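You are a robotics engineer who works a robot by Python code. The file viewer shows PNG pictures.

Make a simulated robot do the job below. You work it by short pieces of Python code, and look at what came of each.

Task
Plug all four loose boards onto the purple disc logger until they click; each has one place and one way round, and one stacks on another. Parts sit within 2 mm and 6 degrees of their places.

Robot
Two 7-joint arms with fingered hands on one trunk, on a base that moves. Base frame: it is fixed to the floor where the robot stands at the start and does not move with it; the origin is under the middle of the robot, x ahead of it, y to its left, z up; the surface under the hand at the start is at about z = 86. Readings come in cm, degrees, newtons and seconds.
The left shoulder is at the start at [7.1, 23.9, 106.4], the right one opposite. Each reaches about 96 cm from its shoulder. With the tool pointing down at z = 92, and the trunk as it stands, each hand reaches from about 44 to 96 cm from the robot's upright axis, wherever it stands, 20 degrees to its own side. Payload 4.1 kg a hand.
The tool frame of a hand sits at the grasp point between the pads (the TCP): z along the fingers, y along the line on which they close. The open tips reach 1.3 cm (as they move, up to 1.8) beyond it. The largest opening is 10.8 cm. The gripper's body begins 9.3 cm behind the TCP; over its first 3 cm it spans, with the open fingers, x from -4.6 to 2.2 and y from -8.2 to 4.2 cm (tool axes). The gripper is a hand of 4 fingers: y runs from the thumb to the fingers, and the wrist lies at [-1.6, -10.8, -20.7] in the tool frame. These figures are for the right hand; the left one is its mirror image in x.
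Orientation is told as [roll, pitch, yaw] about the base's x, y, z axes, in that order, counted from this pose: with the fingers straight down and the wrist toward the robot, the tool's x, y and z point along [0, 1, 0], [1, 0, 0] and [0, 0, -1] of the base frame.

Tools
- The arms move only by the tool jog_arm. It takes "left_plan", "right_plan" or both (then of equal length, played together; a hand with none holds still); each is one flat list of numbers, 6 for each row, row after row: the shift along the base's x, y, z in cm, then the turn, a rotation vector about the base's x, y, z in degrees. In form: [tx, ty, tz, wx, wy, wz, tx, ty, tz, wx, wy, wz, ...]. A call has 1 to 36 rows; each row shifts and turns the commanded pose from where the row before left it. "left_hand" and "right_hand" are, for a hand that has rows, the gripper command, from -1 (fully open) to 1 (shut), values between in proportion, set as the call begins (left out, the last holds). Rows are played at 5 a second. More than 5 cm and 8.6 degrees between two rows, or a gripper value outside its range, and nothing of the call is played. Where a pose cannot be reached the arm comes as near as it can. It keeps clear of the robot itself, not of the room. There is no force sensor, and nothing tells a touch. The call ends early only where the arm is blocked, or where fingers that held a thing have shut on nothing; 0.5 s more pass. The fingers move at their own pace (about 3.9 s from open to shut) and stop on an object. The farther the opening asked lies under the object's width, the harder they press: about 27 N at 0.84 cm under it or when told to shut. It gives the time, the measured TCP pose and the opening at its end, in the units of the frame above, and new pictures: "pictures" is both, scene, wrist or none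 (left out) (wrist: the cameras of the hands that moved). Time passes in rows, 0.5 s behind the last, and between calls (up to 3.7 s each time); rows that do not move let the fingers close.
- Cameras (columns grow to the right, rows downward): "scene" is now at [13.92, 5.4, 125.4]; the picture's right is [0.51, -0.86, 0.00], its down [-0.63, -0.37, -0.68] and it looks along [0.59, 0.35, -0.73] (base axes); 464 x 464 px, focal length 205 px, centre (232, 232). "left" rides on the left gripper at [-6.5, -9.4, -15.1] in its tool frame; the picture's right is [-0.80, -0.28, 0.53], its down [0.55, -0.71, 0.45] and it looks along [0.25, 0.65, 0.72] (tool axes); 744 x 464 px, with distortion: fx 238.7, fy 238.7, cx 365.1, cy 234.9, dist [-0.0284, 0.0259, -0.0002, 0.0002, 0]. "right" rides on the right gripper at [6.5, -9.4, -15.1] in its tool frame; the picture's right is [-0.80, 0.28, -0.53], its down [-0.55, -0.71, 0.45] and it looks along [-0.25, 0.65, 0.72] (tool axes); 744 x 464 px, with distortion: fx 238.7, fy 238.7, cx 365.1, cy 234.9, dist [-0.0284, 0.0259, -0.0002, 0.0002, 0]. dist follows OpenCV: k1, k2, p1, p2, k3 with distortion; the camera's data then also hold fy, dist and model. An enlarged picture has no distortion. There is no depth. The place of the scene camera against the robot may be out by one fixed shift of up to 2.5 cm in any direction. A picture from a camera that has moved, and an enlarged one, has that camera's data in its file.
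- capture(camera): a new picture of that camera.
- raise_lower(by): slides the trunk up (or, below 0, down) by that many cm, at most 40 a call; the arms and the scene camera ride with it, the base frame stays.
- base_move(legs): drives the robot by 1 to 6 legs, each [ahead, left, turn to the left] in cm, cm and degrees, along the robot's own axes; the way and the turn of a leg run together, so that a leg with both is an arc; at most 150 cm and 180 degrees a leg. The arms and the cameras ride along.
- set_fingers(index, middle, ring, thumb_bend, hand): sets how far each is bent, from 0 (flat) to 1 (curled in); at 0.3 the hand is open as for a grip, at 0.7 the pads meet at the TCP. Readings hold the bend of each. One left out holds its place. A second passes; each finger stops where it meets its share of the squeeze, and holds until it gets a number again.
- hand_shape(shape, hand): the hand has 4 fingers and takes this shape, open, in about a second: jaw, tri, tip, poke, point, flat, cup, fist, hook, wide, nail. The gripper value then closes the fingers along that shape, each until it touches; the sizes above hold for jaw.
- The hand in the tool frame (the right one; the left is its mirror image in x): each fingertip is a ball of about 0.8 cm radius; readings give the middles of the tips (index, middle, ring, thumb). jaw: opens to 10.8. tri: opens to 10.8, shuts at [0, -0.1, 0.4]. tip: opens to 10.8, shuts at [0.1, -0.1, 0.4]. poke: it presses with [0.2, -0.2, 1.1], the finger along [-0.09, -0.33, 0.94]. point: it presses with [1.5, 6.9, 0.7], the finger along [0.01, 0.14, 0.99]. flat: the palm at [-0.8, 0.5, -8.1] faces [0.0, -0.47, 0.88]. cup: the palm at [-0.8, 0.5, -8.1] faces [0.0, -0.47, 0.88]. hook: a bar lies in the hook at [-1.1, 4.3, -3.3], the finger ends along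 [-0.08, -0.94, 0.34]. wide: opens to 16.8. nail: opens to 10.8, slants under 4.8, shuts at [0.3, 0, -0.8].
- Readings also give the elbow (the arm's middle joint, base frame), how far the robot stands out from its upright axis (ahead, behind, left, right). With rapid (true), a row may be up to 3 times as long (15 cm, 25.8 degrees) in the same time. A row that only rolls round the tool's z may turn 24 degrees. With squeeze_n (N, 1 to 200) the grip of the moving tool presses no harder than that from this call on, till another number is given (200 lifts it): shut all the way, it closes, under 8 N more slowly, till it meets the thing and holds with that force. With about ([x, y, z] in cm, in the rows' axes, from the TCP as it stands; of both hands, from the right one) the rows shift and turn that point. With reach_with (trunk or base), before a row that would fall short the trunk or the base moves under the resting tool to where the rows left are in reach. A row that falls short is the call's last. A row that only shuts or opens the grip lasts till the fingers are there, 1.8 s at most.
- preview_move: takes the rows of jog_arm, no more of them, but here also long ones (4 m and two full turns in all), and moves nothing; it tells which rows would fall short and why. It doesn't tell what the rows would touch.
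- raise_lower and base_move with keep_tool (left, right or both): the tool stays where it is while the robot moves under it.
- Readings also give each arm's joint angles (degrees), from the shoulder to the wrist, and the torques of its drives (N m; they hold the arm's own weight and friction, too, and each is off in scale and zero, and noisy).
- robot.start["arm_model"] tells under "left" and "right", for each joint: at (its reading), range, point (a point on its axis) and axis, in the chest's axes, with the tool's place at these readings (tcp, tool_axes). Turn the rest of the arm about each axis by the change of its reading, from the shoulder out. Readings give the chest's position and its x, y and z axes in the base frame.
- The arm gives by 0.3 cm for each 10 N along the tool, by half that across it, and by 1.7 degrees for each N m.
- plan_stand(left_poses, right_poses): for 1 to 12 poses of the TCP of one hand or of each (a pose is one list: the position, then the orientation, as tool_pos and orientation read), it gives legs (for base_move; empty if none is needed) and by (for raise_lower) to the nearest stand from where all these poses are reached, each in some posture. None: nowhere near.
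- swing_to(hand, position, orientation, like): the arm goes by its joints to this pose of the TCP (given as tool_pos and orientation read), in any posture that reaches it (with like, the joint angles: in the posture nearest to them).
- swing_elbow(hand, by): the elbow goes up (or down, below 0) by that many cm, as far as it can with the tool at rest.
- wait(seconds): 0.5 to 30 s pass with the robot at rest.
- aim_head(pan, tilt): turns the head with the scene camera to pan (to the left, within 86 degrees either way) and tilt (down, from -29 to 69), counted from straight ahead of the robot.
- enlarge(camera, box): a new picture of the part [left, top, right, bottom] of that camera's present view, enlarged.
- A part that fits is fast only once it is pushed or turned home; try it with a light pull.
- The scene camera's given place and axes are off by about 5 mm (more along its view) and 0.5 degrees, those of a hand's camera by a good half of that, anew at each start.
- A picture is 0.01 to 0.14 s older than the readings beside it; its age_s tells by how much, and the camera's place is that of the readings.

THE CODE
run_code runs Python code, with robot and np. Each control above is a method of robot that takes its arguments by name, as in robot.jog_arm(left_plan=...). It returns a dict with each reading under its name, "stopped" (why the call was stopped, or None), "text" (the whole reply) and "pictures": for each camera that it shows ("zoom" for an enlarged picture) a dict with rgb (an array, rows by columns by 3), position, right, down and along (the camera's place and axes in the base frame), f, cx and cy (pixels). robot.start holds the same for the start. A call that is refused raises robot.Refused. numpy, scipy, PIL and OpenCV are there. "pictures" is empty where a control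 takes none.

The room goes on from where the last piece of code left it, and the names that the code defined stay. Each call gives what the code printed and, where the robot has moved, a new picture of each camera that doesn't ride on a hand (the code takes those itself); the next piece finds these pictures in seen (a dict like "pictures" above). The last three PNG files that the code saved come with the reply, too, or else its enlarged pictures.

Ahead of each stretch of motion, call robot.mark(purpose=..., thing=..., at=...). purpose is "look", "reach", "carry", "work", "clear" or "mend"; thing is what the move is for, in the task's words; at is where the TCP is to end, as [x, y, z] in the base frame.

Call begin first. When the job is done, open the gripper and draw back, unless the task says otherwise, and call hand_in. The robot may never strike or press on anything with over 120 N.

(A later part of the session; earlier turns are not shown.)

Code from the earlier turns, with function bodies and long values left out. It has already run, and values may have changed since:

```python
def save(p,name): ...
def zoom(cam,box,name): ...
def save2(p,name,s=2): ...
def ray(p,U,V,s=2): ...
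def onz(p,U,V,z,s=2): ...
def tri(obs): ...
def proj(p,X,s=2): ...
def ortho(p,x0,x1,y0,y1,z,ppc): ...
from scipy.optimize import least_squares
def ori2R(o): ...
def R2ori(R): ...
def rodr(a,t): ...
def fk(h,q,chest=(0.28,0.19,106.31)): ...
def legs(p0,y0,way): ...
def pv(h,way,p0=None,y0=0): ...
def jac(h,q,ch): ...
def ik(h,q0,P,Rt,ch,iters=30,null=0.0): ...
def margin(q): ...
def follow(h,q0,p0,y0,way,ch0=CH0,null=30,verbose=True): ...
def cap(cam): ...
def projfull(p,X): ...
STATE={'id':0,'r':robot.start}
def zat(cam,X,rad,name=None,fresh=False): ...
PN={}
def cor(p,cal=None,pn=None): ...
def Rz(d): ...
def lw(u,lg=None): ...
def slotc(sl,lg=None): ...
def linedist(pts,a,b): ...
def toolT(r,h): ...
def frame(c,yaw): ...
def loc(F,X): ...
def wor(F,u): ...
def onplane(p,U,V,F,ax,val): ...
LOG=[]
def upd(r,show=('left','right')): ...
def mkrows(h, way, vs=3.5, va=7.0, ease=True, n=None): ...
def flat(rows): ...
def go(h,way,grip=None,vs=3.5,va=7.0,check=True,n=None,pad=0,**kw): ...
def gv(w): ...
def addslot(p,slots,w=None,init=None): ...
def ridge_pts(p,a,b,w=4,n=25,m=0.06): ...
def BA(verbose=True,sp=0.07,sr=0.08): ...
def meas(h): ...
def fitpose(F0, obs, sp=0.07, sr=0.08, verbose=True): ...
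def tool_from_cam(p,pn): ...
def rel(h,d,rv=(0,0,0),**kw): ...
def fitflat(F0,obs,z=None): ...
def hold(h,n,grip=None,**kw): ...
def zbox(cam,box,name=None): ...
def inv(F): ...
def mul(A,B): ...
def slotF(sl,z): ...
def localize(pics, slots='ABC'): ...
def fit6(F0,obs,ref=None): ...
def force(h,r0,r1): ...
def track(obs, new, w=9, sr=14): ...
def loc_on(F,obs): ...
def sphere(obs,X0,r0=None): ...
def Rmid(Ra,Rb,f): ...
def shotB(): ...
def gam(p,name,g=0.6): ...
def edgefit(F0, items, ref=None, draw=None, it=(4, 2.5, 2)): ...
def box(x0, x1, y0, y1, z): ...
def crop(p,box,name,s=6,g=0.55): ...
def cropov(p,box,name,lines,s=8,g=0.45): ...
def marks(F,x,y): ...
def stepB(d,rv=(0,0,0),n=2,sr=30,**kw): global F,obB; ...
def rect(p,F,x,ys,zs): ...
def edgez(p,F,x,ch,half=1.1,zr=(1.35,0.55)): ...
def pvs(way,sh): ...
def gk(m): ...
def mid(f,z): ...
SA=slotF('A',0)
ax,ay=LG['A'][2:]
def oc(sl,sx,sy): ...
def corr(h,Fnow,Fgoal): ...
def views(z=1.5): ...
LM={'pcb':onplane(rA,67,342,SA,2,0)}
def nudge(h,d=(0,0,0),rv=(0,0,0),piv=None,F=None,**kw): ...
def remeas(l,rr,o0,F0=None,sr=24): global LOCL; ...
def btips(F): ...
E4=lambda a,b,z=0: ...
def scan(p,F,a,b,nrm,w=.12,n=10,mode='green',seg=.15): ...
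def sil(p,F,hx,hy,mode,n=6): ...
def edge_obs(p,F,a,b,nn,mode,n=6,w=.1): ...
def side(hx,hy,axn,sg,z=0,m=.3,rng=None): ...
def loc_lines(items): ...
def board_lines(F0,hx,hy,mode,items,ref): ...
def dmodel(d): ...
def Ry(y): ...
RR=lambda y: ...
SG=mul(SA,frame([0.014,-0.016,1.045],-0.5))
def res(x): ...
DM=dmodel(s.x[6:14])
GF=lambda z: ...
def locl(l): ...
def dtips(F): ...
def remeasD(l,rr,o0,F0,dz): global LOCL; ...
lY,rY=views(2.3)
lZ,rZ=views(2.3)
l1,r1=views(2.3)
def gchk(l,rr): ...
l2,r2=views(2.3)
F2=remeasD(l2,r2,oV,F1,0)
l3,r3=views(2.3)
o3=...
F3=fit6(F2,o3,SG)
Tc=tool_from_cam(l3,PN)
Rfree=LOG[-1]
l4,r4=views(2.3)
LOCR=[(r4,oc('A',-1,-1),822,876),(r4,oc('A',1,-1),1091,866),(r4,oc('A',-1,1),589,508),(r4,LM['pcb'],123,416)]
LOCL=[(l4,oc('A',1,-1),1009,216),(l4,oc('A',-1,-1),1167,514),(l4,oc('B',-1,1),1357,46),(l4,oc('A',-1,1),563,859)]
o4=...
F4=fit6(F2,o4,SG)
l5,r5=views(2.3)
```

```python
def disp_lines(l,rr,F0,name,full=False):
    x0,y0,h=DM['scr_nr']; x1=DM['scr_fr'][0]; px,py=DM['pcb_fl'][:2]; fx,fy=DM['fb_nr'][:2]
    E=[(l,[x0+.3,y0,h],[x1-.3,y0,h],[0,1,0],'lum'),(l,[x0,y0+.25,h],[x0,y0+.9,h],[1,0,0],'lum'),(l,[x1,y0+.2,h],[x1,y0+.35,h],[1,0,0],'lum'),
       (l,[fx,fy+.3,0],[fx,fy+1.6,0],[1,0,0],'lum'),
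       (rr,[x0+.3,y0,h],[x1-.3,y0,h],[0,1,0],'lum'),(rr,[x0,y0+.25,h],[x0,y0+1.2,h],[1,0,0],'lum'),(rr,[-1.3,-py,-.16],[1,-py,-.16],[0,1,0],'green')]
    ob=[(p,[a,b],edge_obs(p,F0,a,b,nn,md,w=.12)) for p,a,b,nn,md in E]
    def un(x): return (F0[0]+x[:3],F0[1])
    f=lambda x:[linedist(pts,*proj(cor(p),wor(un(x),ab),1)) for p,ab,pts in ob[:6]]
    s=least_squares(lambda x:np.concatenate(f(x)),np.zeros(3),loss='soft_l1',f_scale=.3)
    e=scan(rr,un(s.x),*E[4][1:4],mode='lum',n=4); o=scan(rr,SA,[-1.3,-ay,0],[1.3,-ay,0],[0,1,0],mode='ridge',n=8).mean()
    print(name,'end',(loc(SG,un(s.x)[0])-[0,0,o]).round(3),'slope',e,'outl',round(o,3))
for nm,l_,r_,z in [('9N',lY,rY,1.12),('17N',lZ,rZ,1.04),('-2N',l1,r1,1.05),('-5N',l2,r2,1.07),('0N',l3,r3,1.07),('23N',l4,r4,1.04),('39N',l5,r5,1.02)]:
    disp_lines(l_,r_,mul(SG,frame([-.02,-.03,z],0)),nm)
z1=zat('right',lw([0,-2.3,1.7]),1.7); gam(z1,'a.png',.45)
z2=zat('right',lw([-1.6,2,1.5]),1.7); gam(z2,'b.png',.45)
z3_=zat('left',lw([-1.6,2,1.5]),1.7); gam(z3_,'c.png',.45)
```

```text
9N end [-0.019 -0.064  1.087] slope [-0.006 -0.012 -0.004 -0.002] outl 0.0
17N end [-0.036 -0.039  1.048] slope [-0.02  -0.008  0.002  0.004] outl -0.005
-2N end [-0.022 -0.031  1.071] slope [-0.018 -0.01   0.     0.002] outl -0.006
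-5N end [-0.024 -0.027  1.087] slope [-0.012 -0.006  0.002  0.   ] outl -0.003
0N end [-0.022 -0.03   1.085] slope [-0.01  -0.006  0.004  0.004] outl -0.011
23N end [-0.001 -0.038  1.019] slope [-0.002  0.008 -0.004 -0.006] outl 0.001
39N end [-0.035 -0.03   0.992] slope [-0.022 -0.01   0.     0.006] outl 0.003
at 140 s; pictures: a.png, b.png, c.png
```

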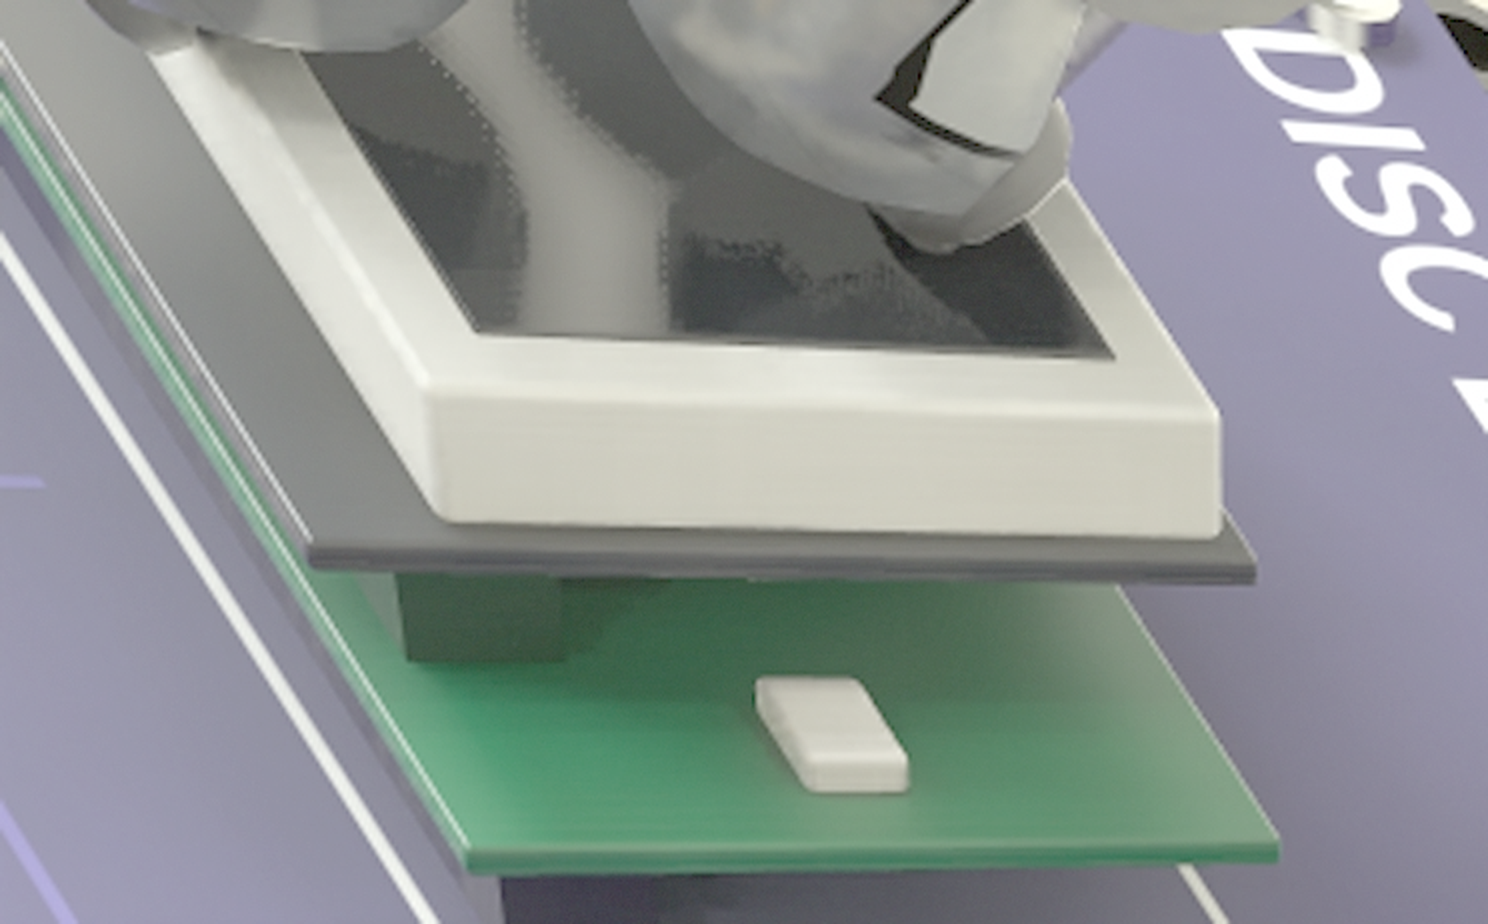

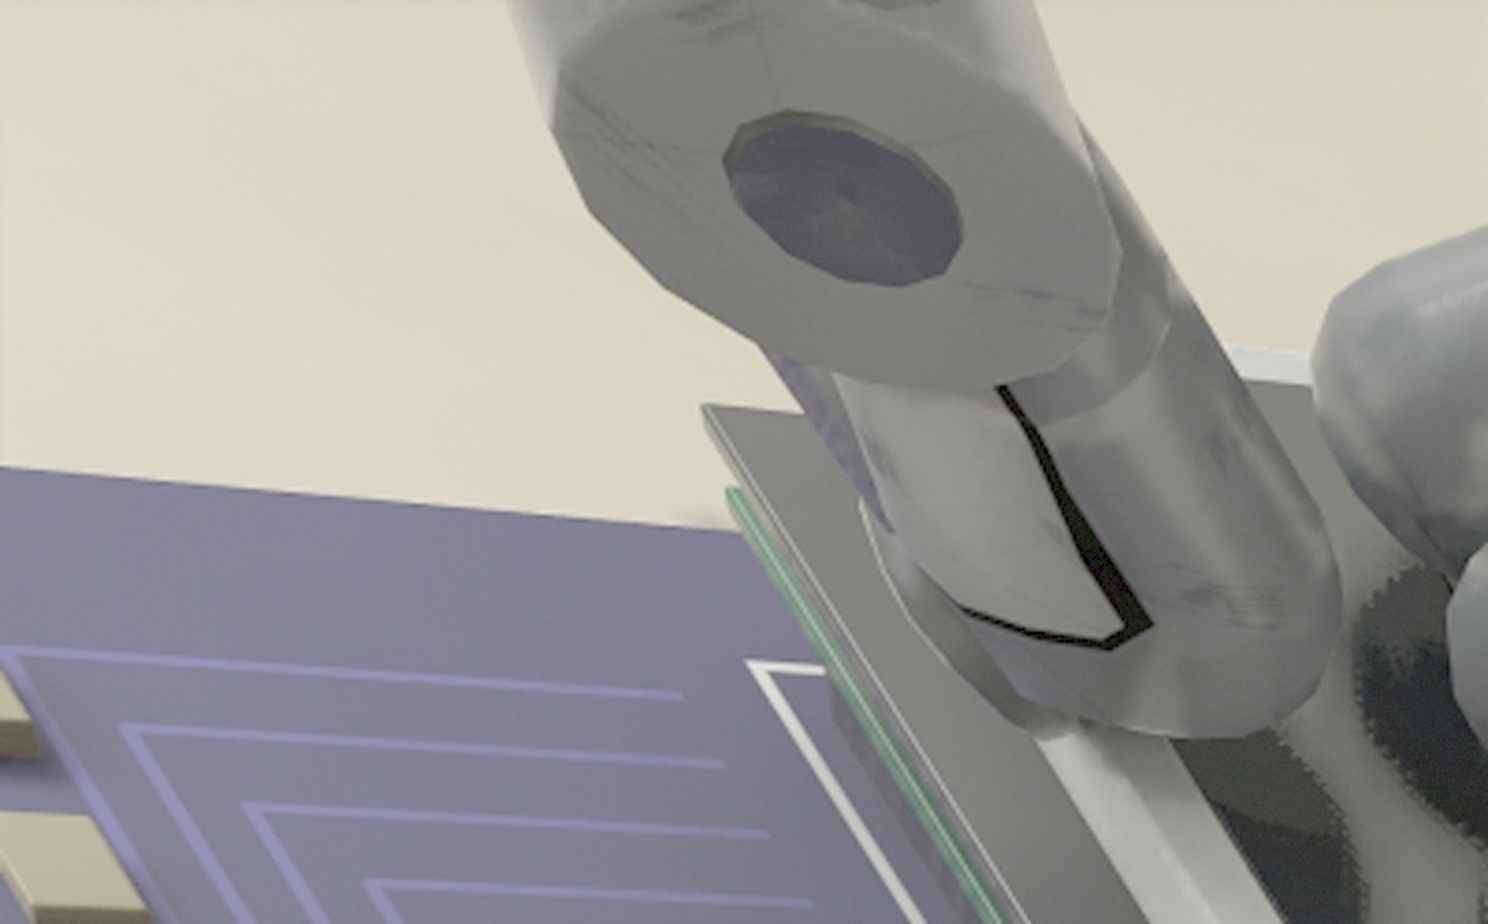

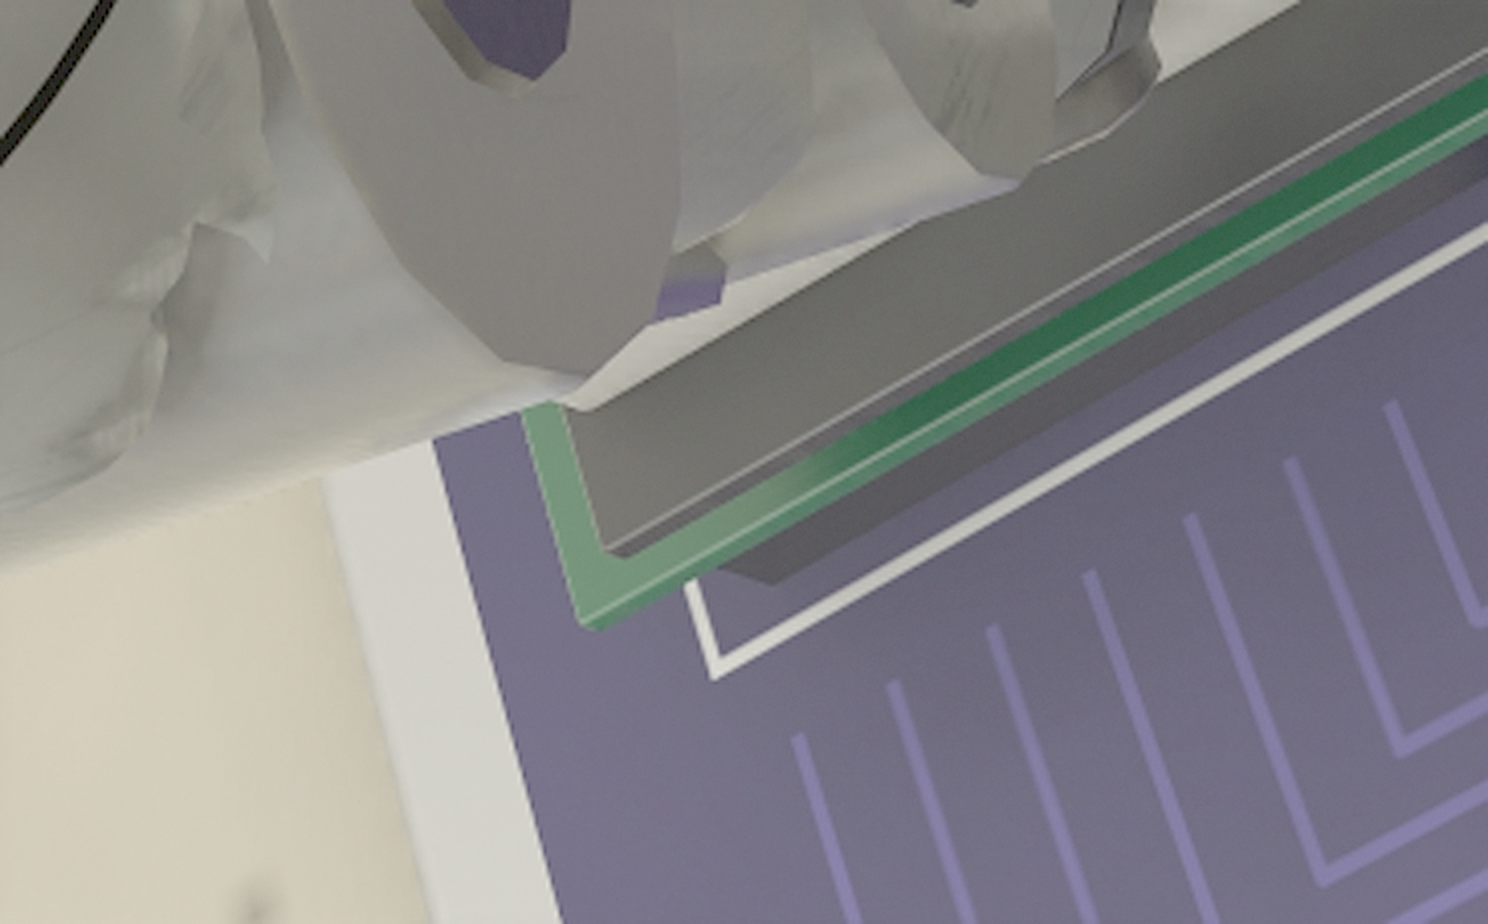

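```python
robot.mark(purpose='clear',thing='display board',at=[44.0,22.0,104.0])
r=nudge('left',[0,0,3.2],n=5)
l6,r6=views(2.3)
```

```text
t 141.3 stopped None chest [0.39, -0.08, 134.4] base [0.06, 0.17, -0.2]
left [47.32, 13.17, 93.5] [0.2, 0.7, 6.4] w 0.21 cmd [47.533 13.324 93.486] [-0.   0.5  6.4]
  tips [[-0.91, 1.01, 0.53], [0.87, 0.92, 0.36], [2.69, -0.7, -5.98], [-0.09, -1.05, 0.31]] bend [0.67, 0.69, 0.95, 0.69]
  q [15.4, 29.4, -53.0, 129.7, -4.0, -99.2, 67.1] tau [11.57, 4.4, 5.14, 6.4, -1.3, 0.19, -0.03] elbow [19.59, 40.08, 101.93]
   left joints allow a turn about the tool's z of : [330.0, -50.0]
at 141 s; pictures: scene, a.png, b.png
```

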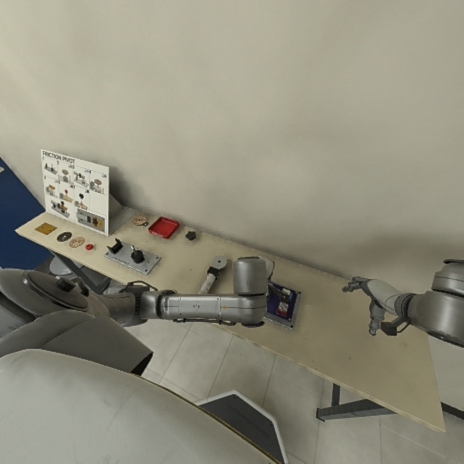

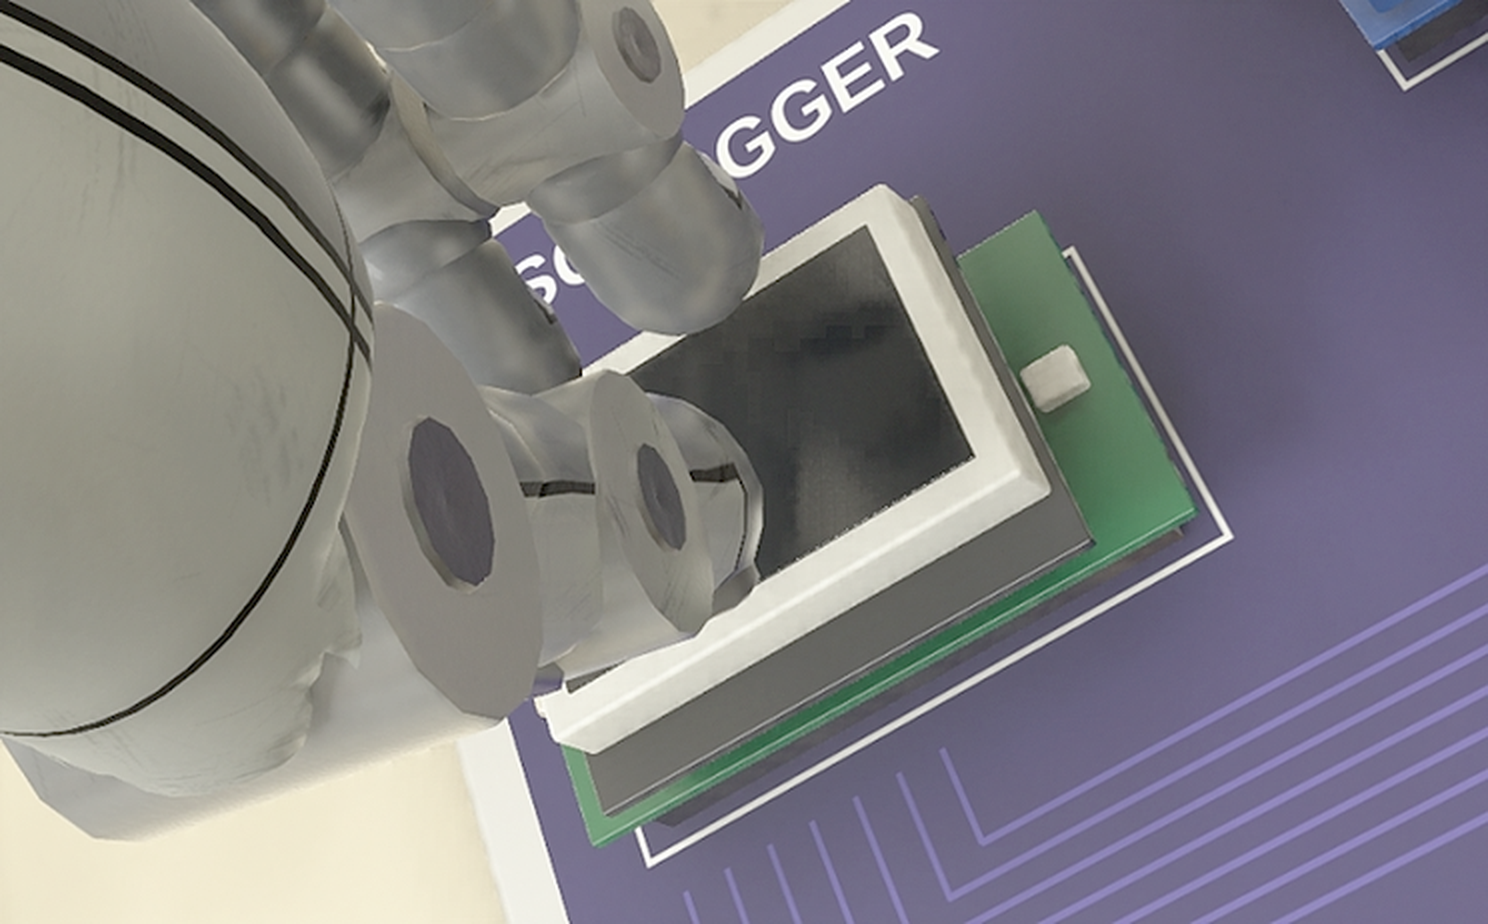

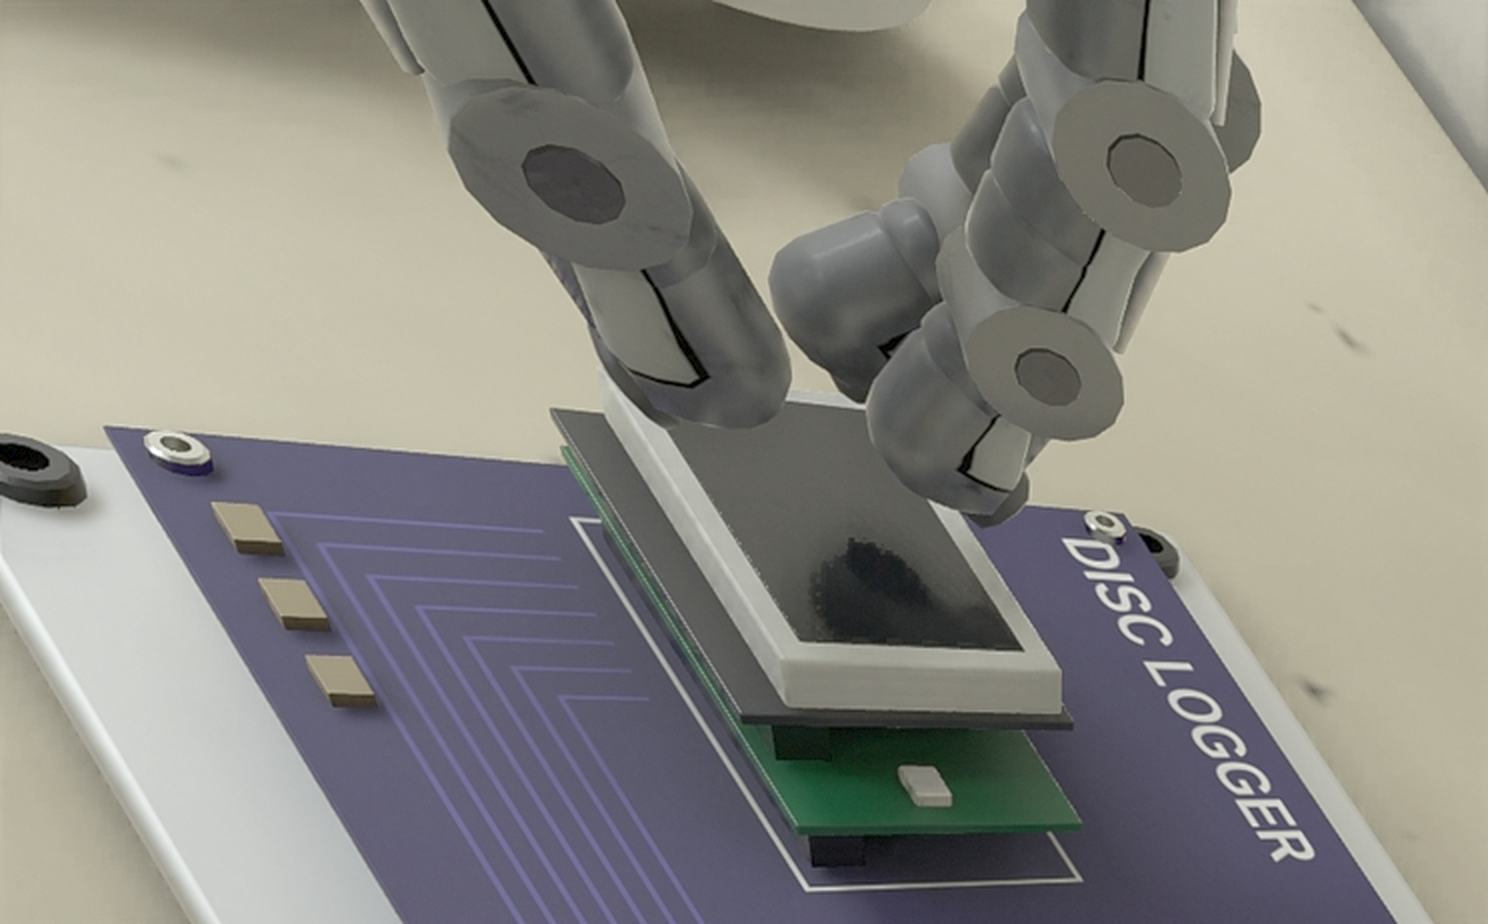

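```python
loc_on(SA,track(LOCR,{'right':r6},w=14,sr=40))
LOCL=[(l6,oc('A',1,-1),1071,249),(l6,oc('A',-1,-1),1230,537),(l6,oc('B',-1,1),1405,88),(l6,oc('A',-1,1),649,864)]; loc_on(SA,LOCL); locl(l6)
disp_lines(l6,r6,mul(SG,frame([-.02,-.03,1.06],0)),'rest'); gchk(l6,r6)
o6=[(l6,DM['scr_fr'],866,223),(l6,DM['scr_nr'],975,457),(l6,DM['scr_nl'],569,693),(l6,DM['pcb_fr'],920,194),(l6,DM['pcb_nr'],1092,539),(l6,DM['pcb_nl'],603,813),(l6,DM['fb_nr'],1053,492),
(r6,DM['scr_fr'],1025,651),(r6,DM['scr_nr'],801,642),(r6,DM['pcb_fr'],1073,719),(r6,DM['pcb_nr'],741,714),(r6,DM['pcb_nl'],549,408),(r6,DM['fb_nr'],787,707)]
F6=fit6(F2,o6,SG)
lBC=zat('left',lw([0,-8.4,.5]),5.5); rBC=zat('right',lw([0,-8.4,.5]),5.0)
loc_lines([(l6,'A',0,-1),(l6,'A',1,-1),(lBC,'B',0,-1),(lBC,'C',0,-1)])
for _ in range(2): loc_lines([(r6,'A',0,-1),(r6,'A',1,-1),(rBC,'B',0,-1),(rBC,'C',0,-1),(rBC,'B',1,-1),(rBC,'C',1,-1)])
board_lines(slotF('C',1.05),2,1.5,'red',[(lBC,0,-1),(lBC,1,-1),(lBC,1,1),(lBC,0,1,(-1.2,0)),(rBC,0,-1),(rBC,1,-1),(rBC,0,1,(-1.2,.5))],slotF('C',0))
board_lines(slotF('B',1.05),1.4,1.8,'blue',[(lBC,0,-1),(lBC,1,-1),(lBC,1,1),(rBC,0,-1),(rBC,1,-1)],slotF('B',0))
board_lines(slotF('A',1.05),1.6,3.2,'green',[(l6,0,-1),(l6,1,-1),(l6,0,1,(-3.0,-2.6)),(r6,0,-1,(-3,-1.5)),(r6,1,-1),(r6,0,1,(-2.9,-1.9))],SA)
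gam(lBC,'a.png'); gam(rBC,'b.png')
```

```text
('right', 77) [ 0.061 -0.036 -0.037  0.014  0.003  0.031] [-0.6 -0.5  1.   0.8 -0.4 -0.5  0.2  0.1]
('left', 77) [ 0.023  0.159 -0.031 -0.044  0.025  0.016] [ 0.7  1.5 -1.1 -0.1  0.5 -1.   0.  -0.2]
('left', 77) [ 0.024  0.17  -0.02  -0.033  0.024  0.013] rms 0.06975438517775931
rest end [-0.015 -0.022  1.048] slope [-0.008  0.     0.    -0.012] outl -0.002
 R outline [0.002 0.002 0.    0.    0.002]
 R pcb bot [0.    0.006 0.004 0.014 0.024]
 R end out [-0.004 -0.002  0.     0.    -0.006 -0.004]
 R end bot [ 0.008  0.014  0.008  0.016  0.008 -0.004]
 L end out [0. 0. 0. 0. 0. 0.]
 L end bot [ 0.    -0.01  -0.016 -0.024 -0.026 -0.036]
px [-0.1  1.   0.6  1.   2.3  0.4  0.8 -1.5 -0.4 -0.2 -1.2  1.4 -1.4 -1.
  0.2 -0.3 -2.  -0.7  0.6  1.4  0.2 -0.1  1.  -1.3  1.7  0.2]
in ref [-0.007 -0.024  1.041] [-0.413 -0.359 -0.119]
('left', 77) [ 0.035  0.176 -0.021 -0.015 -0.002  0.021] rms 0.0404989472403888
('right', 77) [ 0.131  0.035 -0.03   0.079 -0.106  0.097] rms 0.038887901951137276
('right', 77) [ 0.137  0.034 -0.032  0.072 -0.114  0.099] rms 0.04113584221233886
red [0.01  0.036 1.045] [0.27  0.343 0.046] [0.1, 0.16, -0.12, -0.1, -0.01, 0.01, 0.05]
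blue [0.018 0.026 1.009] [-0.031 -0.035 -0.005] [-0.07, 0.07, -0.04, 0.04, 0.02]
green [ 0.009 -0.024  1.059] [-0.037  0.422 -0.504] [0.03, 0.03, -0.11, 0.07, -0.11, 0.1]
at 141 s; pictures: a.png, b.png
```

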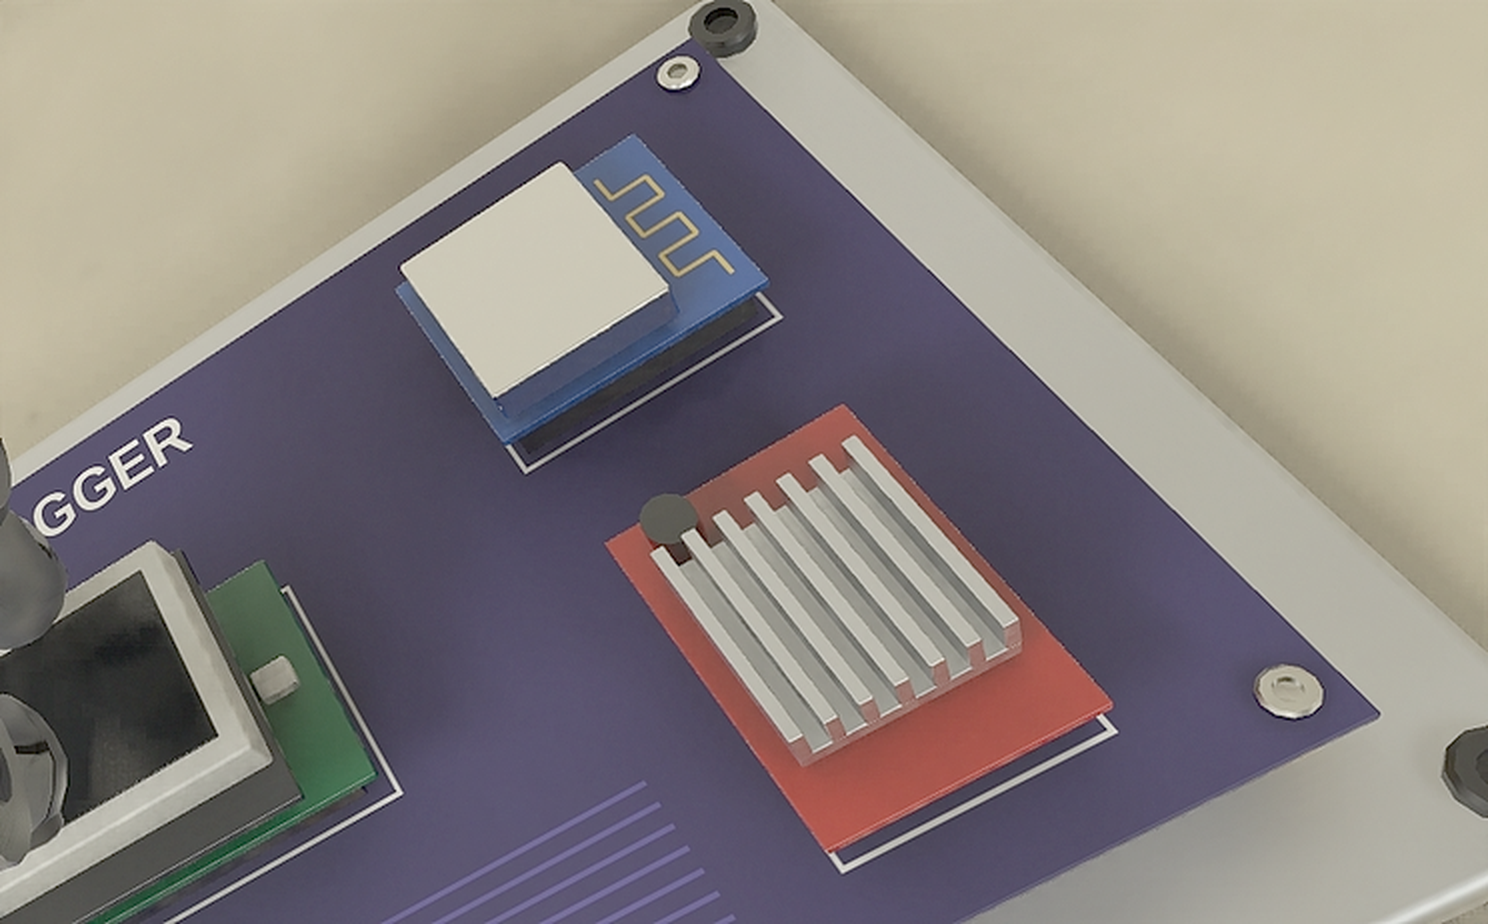

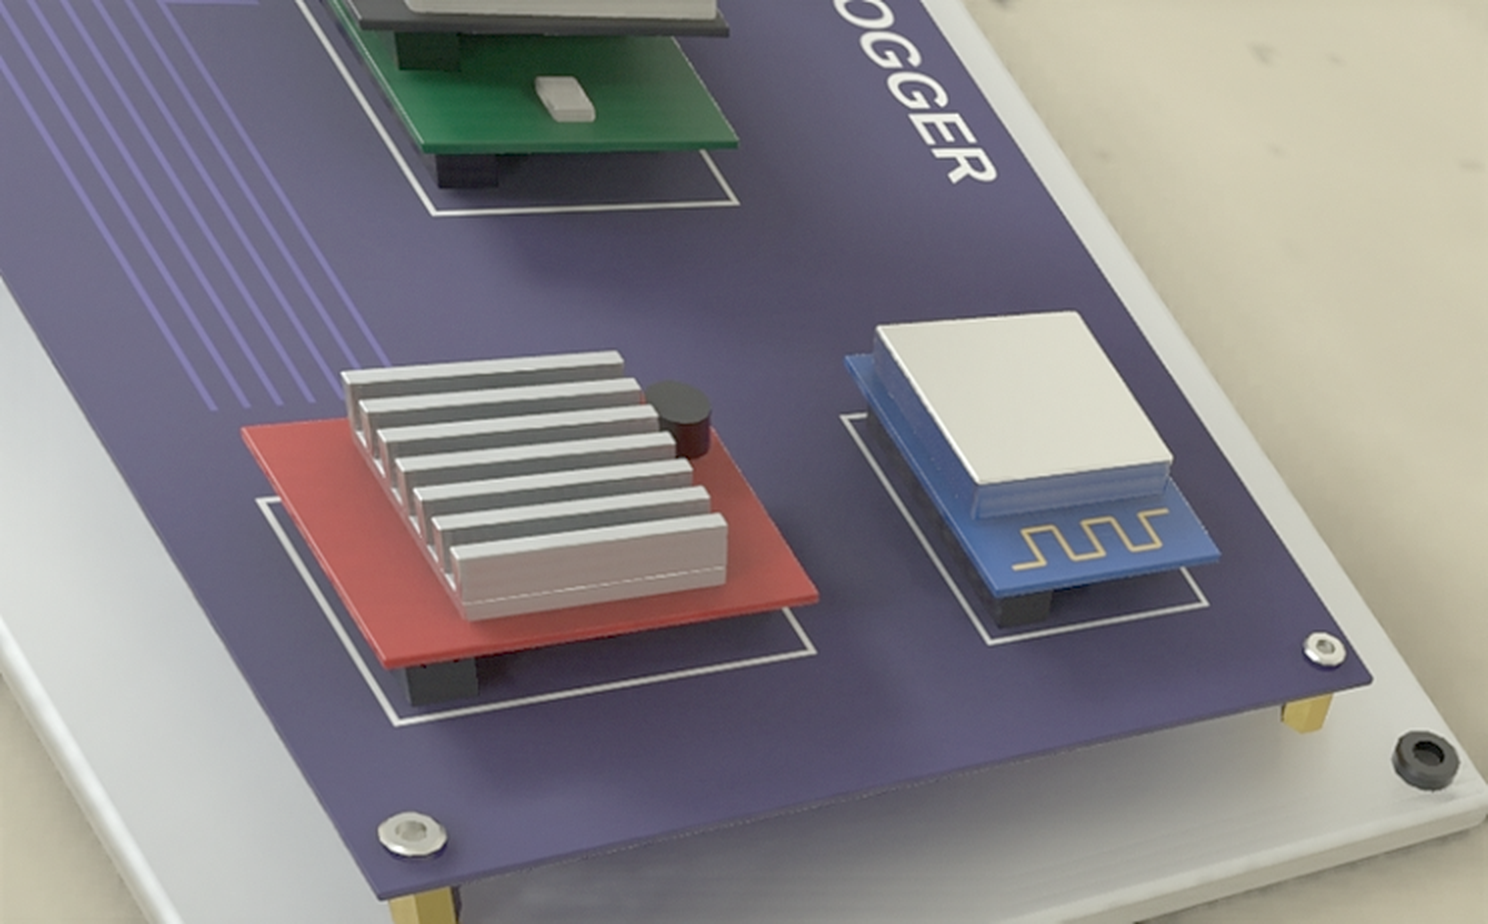

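```python
r=go('left',[([47.3,14.5,98],6.4),([46,26,104],5)],grip=-1,n=12)
sF=zat('scene',lw([0,-4,1]),11,'a.png'); sW=zat('scene',[43,58,87],28,'b.png'); rF2=zat('right',lw([0,-5,1]),7,'c.png')
print(STATE['r']['left_width'],STATE['r']['right_width'])
```

```text
t 144.1 stopped None chest [0.38, -0.08, 134.4] base [0.06, 0.17, -0.2]
left [45.72, 25.83, 103.95] [-0.2, 0.0, 5.1] w 10.59 cmd [ 46.  26. 104.] [0. 0. 5.]
  tips [[-0.9, 5.65, 0.53], [0.98, 6.23, 0.5], [2.69, -0.7, -5.98], [0.72, -6.16, 0.17]] bend [0.32, 0.3, 0.95, 0.31]
  q [7.1, 11.4, -12.5, 144.3, -0.6, -113.7, 22.1] tau [10.12, 3.72, 1.85, 4.6, -0.64, 0.6, -0.02] elbow [14.93, 30.49, 97.51]
   left joints allow a turn about the tool's z of : [270.0, -30.0]
10.59 10.45
at 144 s; pictures: scene, a.png, b.png, c.png
```

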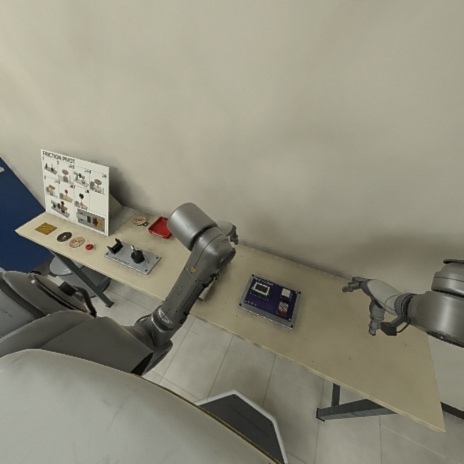

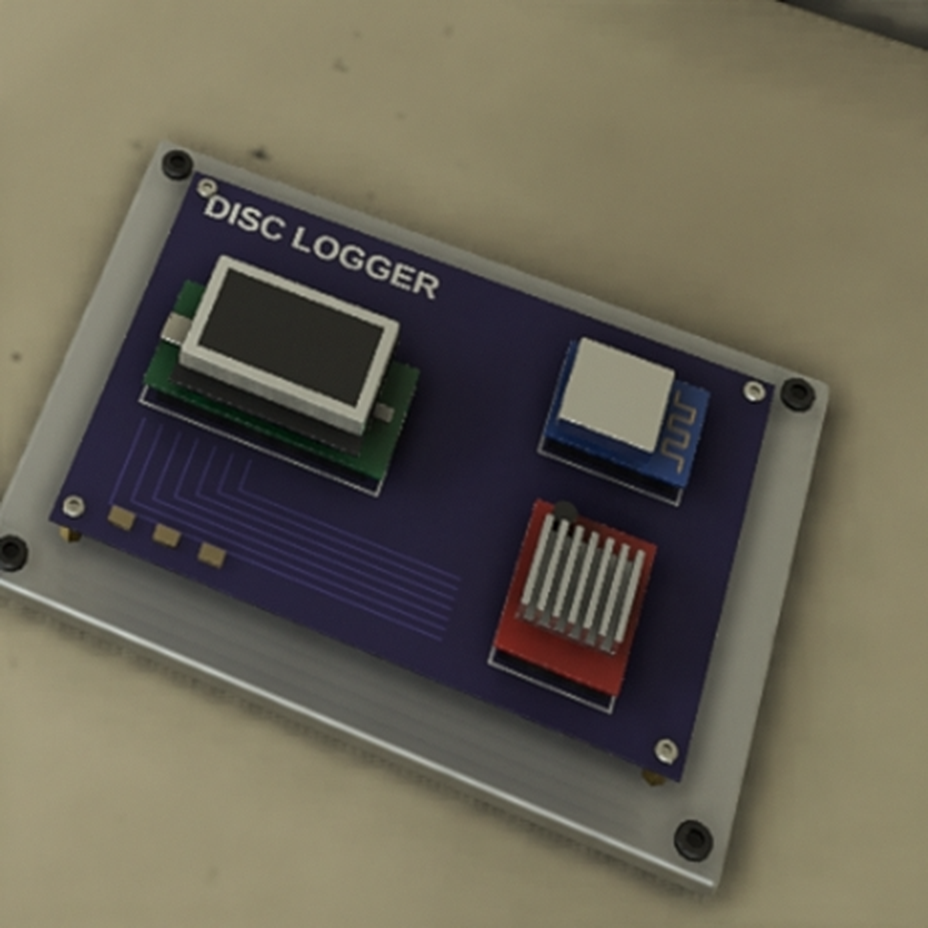

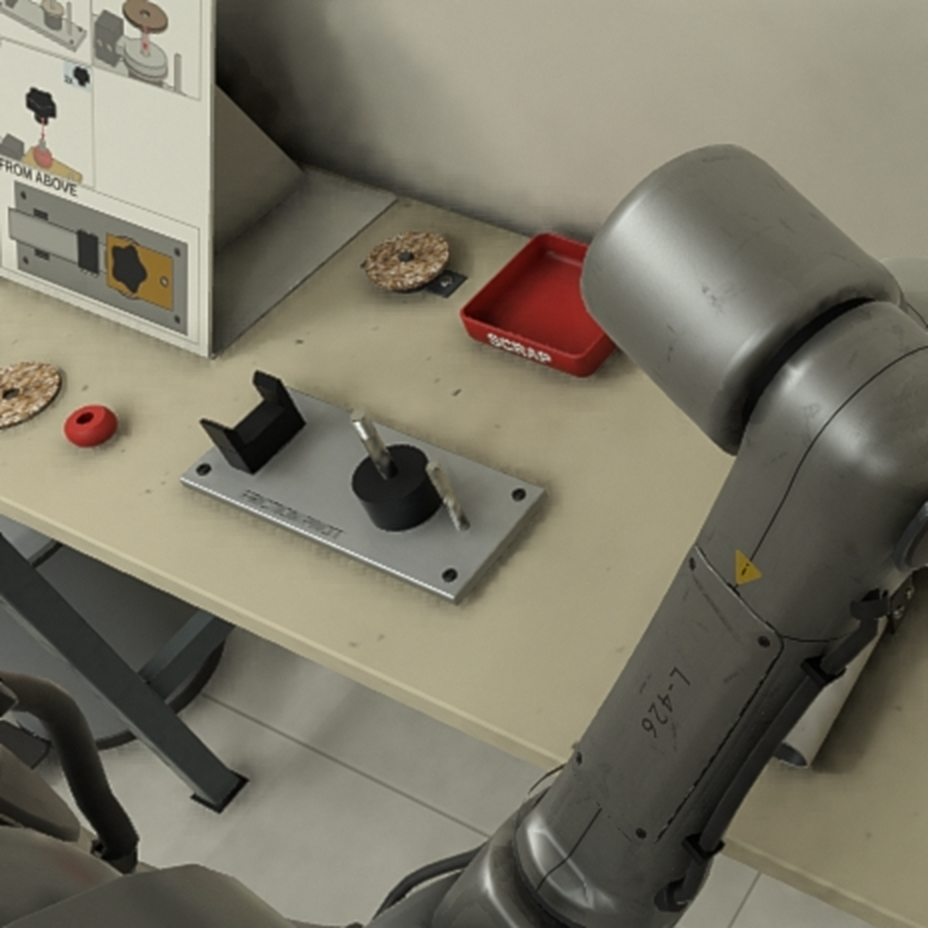

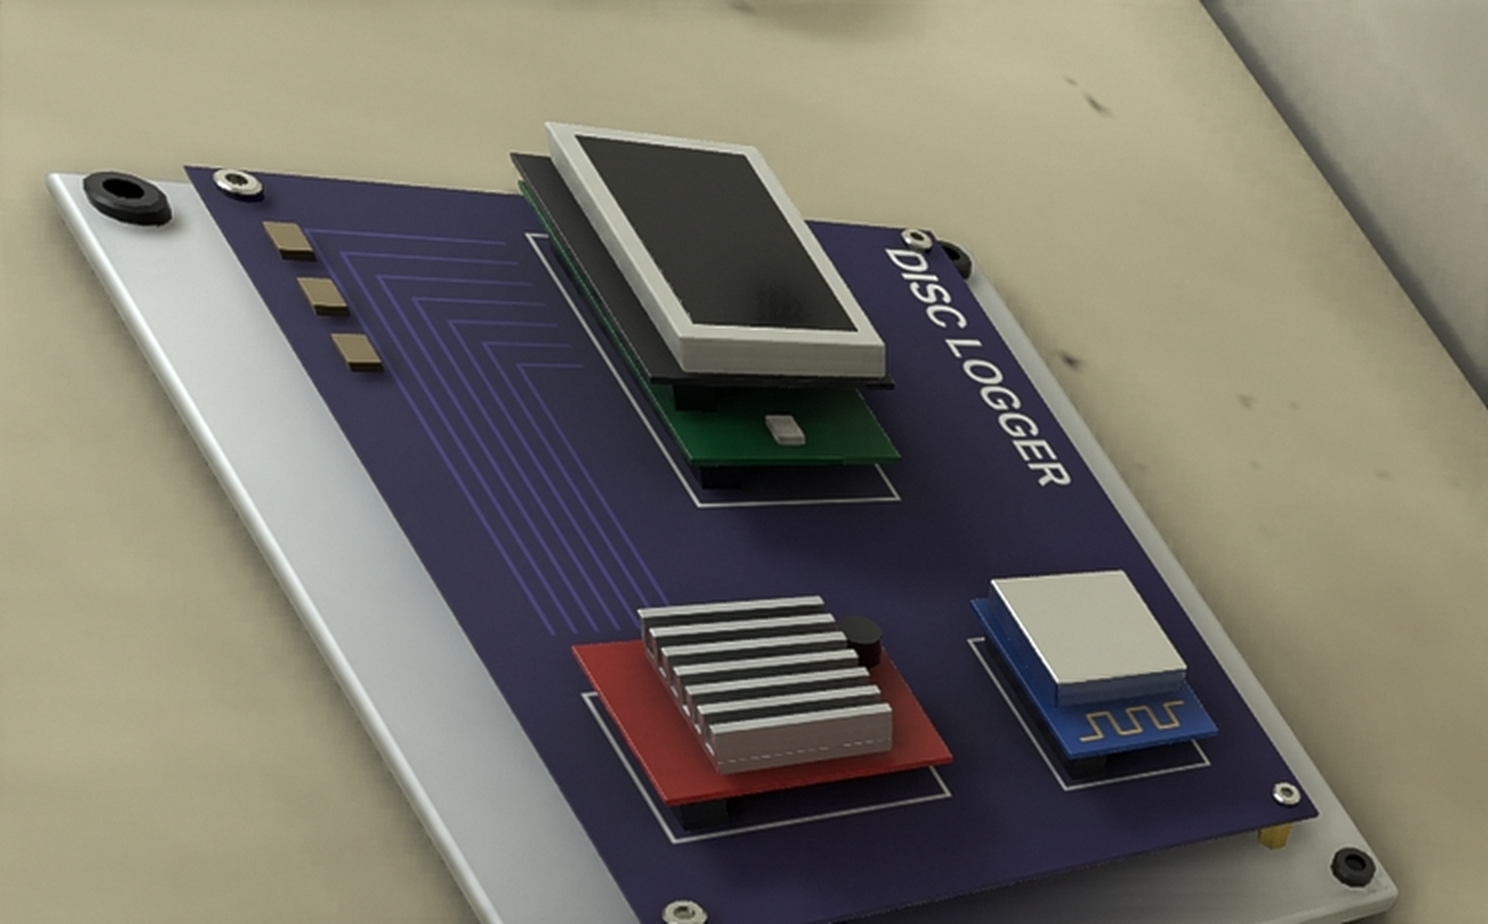

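Request:
hand_in()

```text
Handed in.
```

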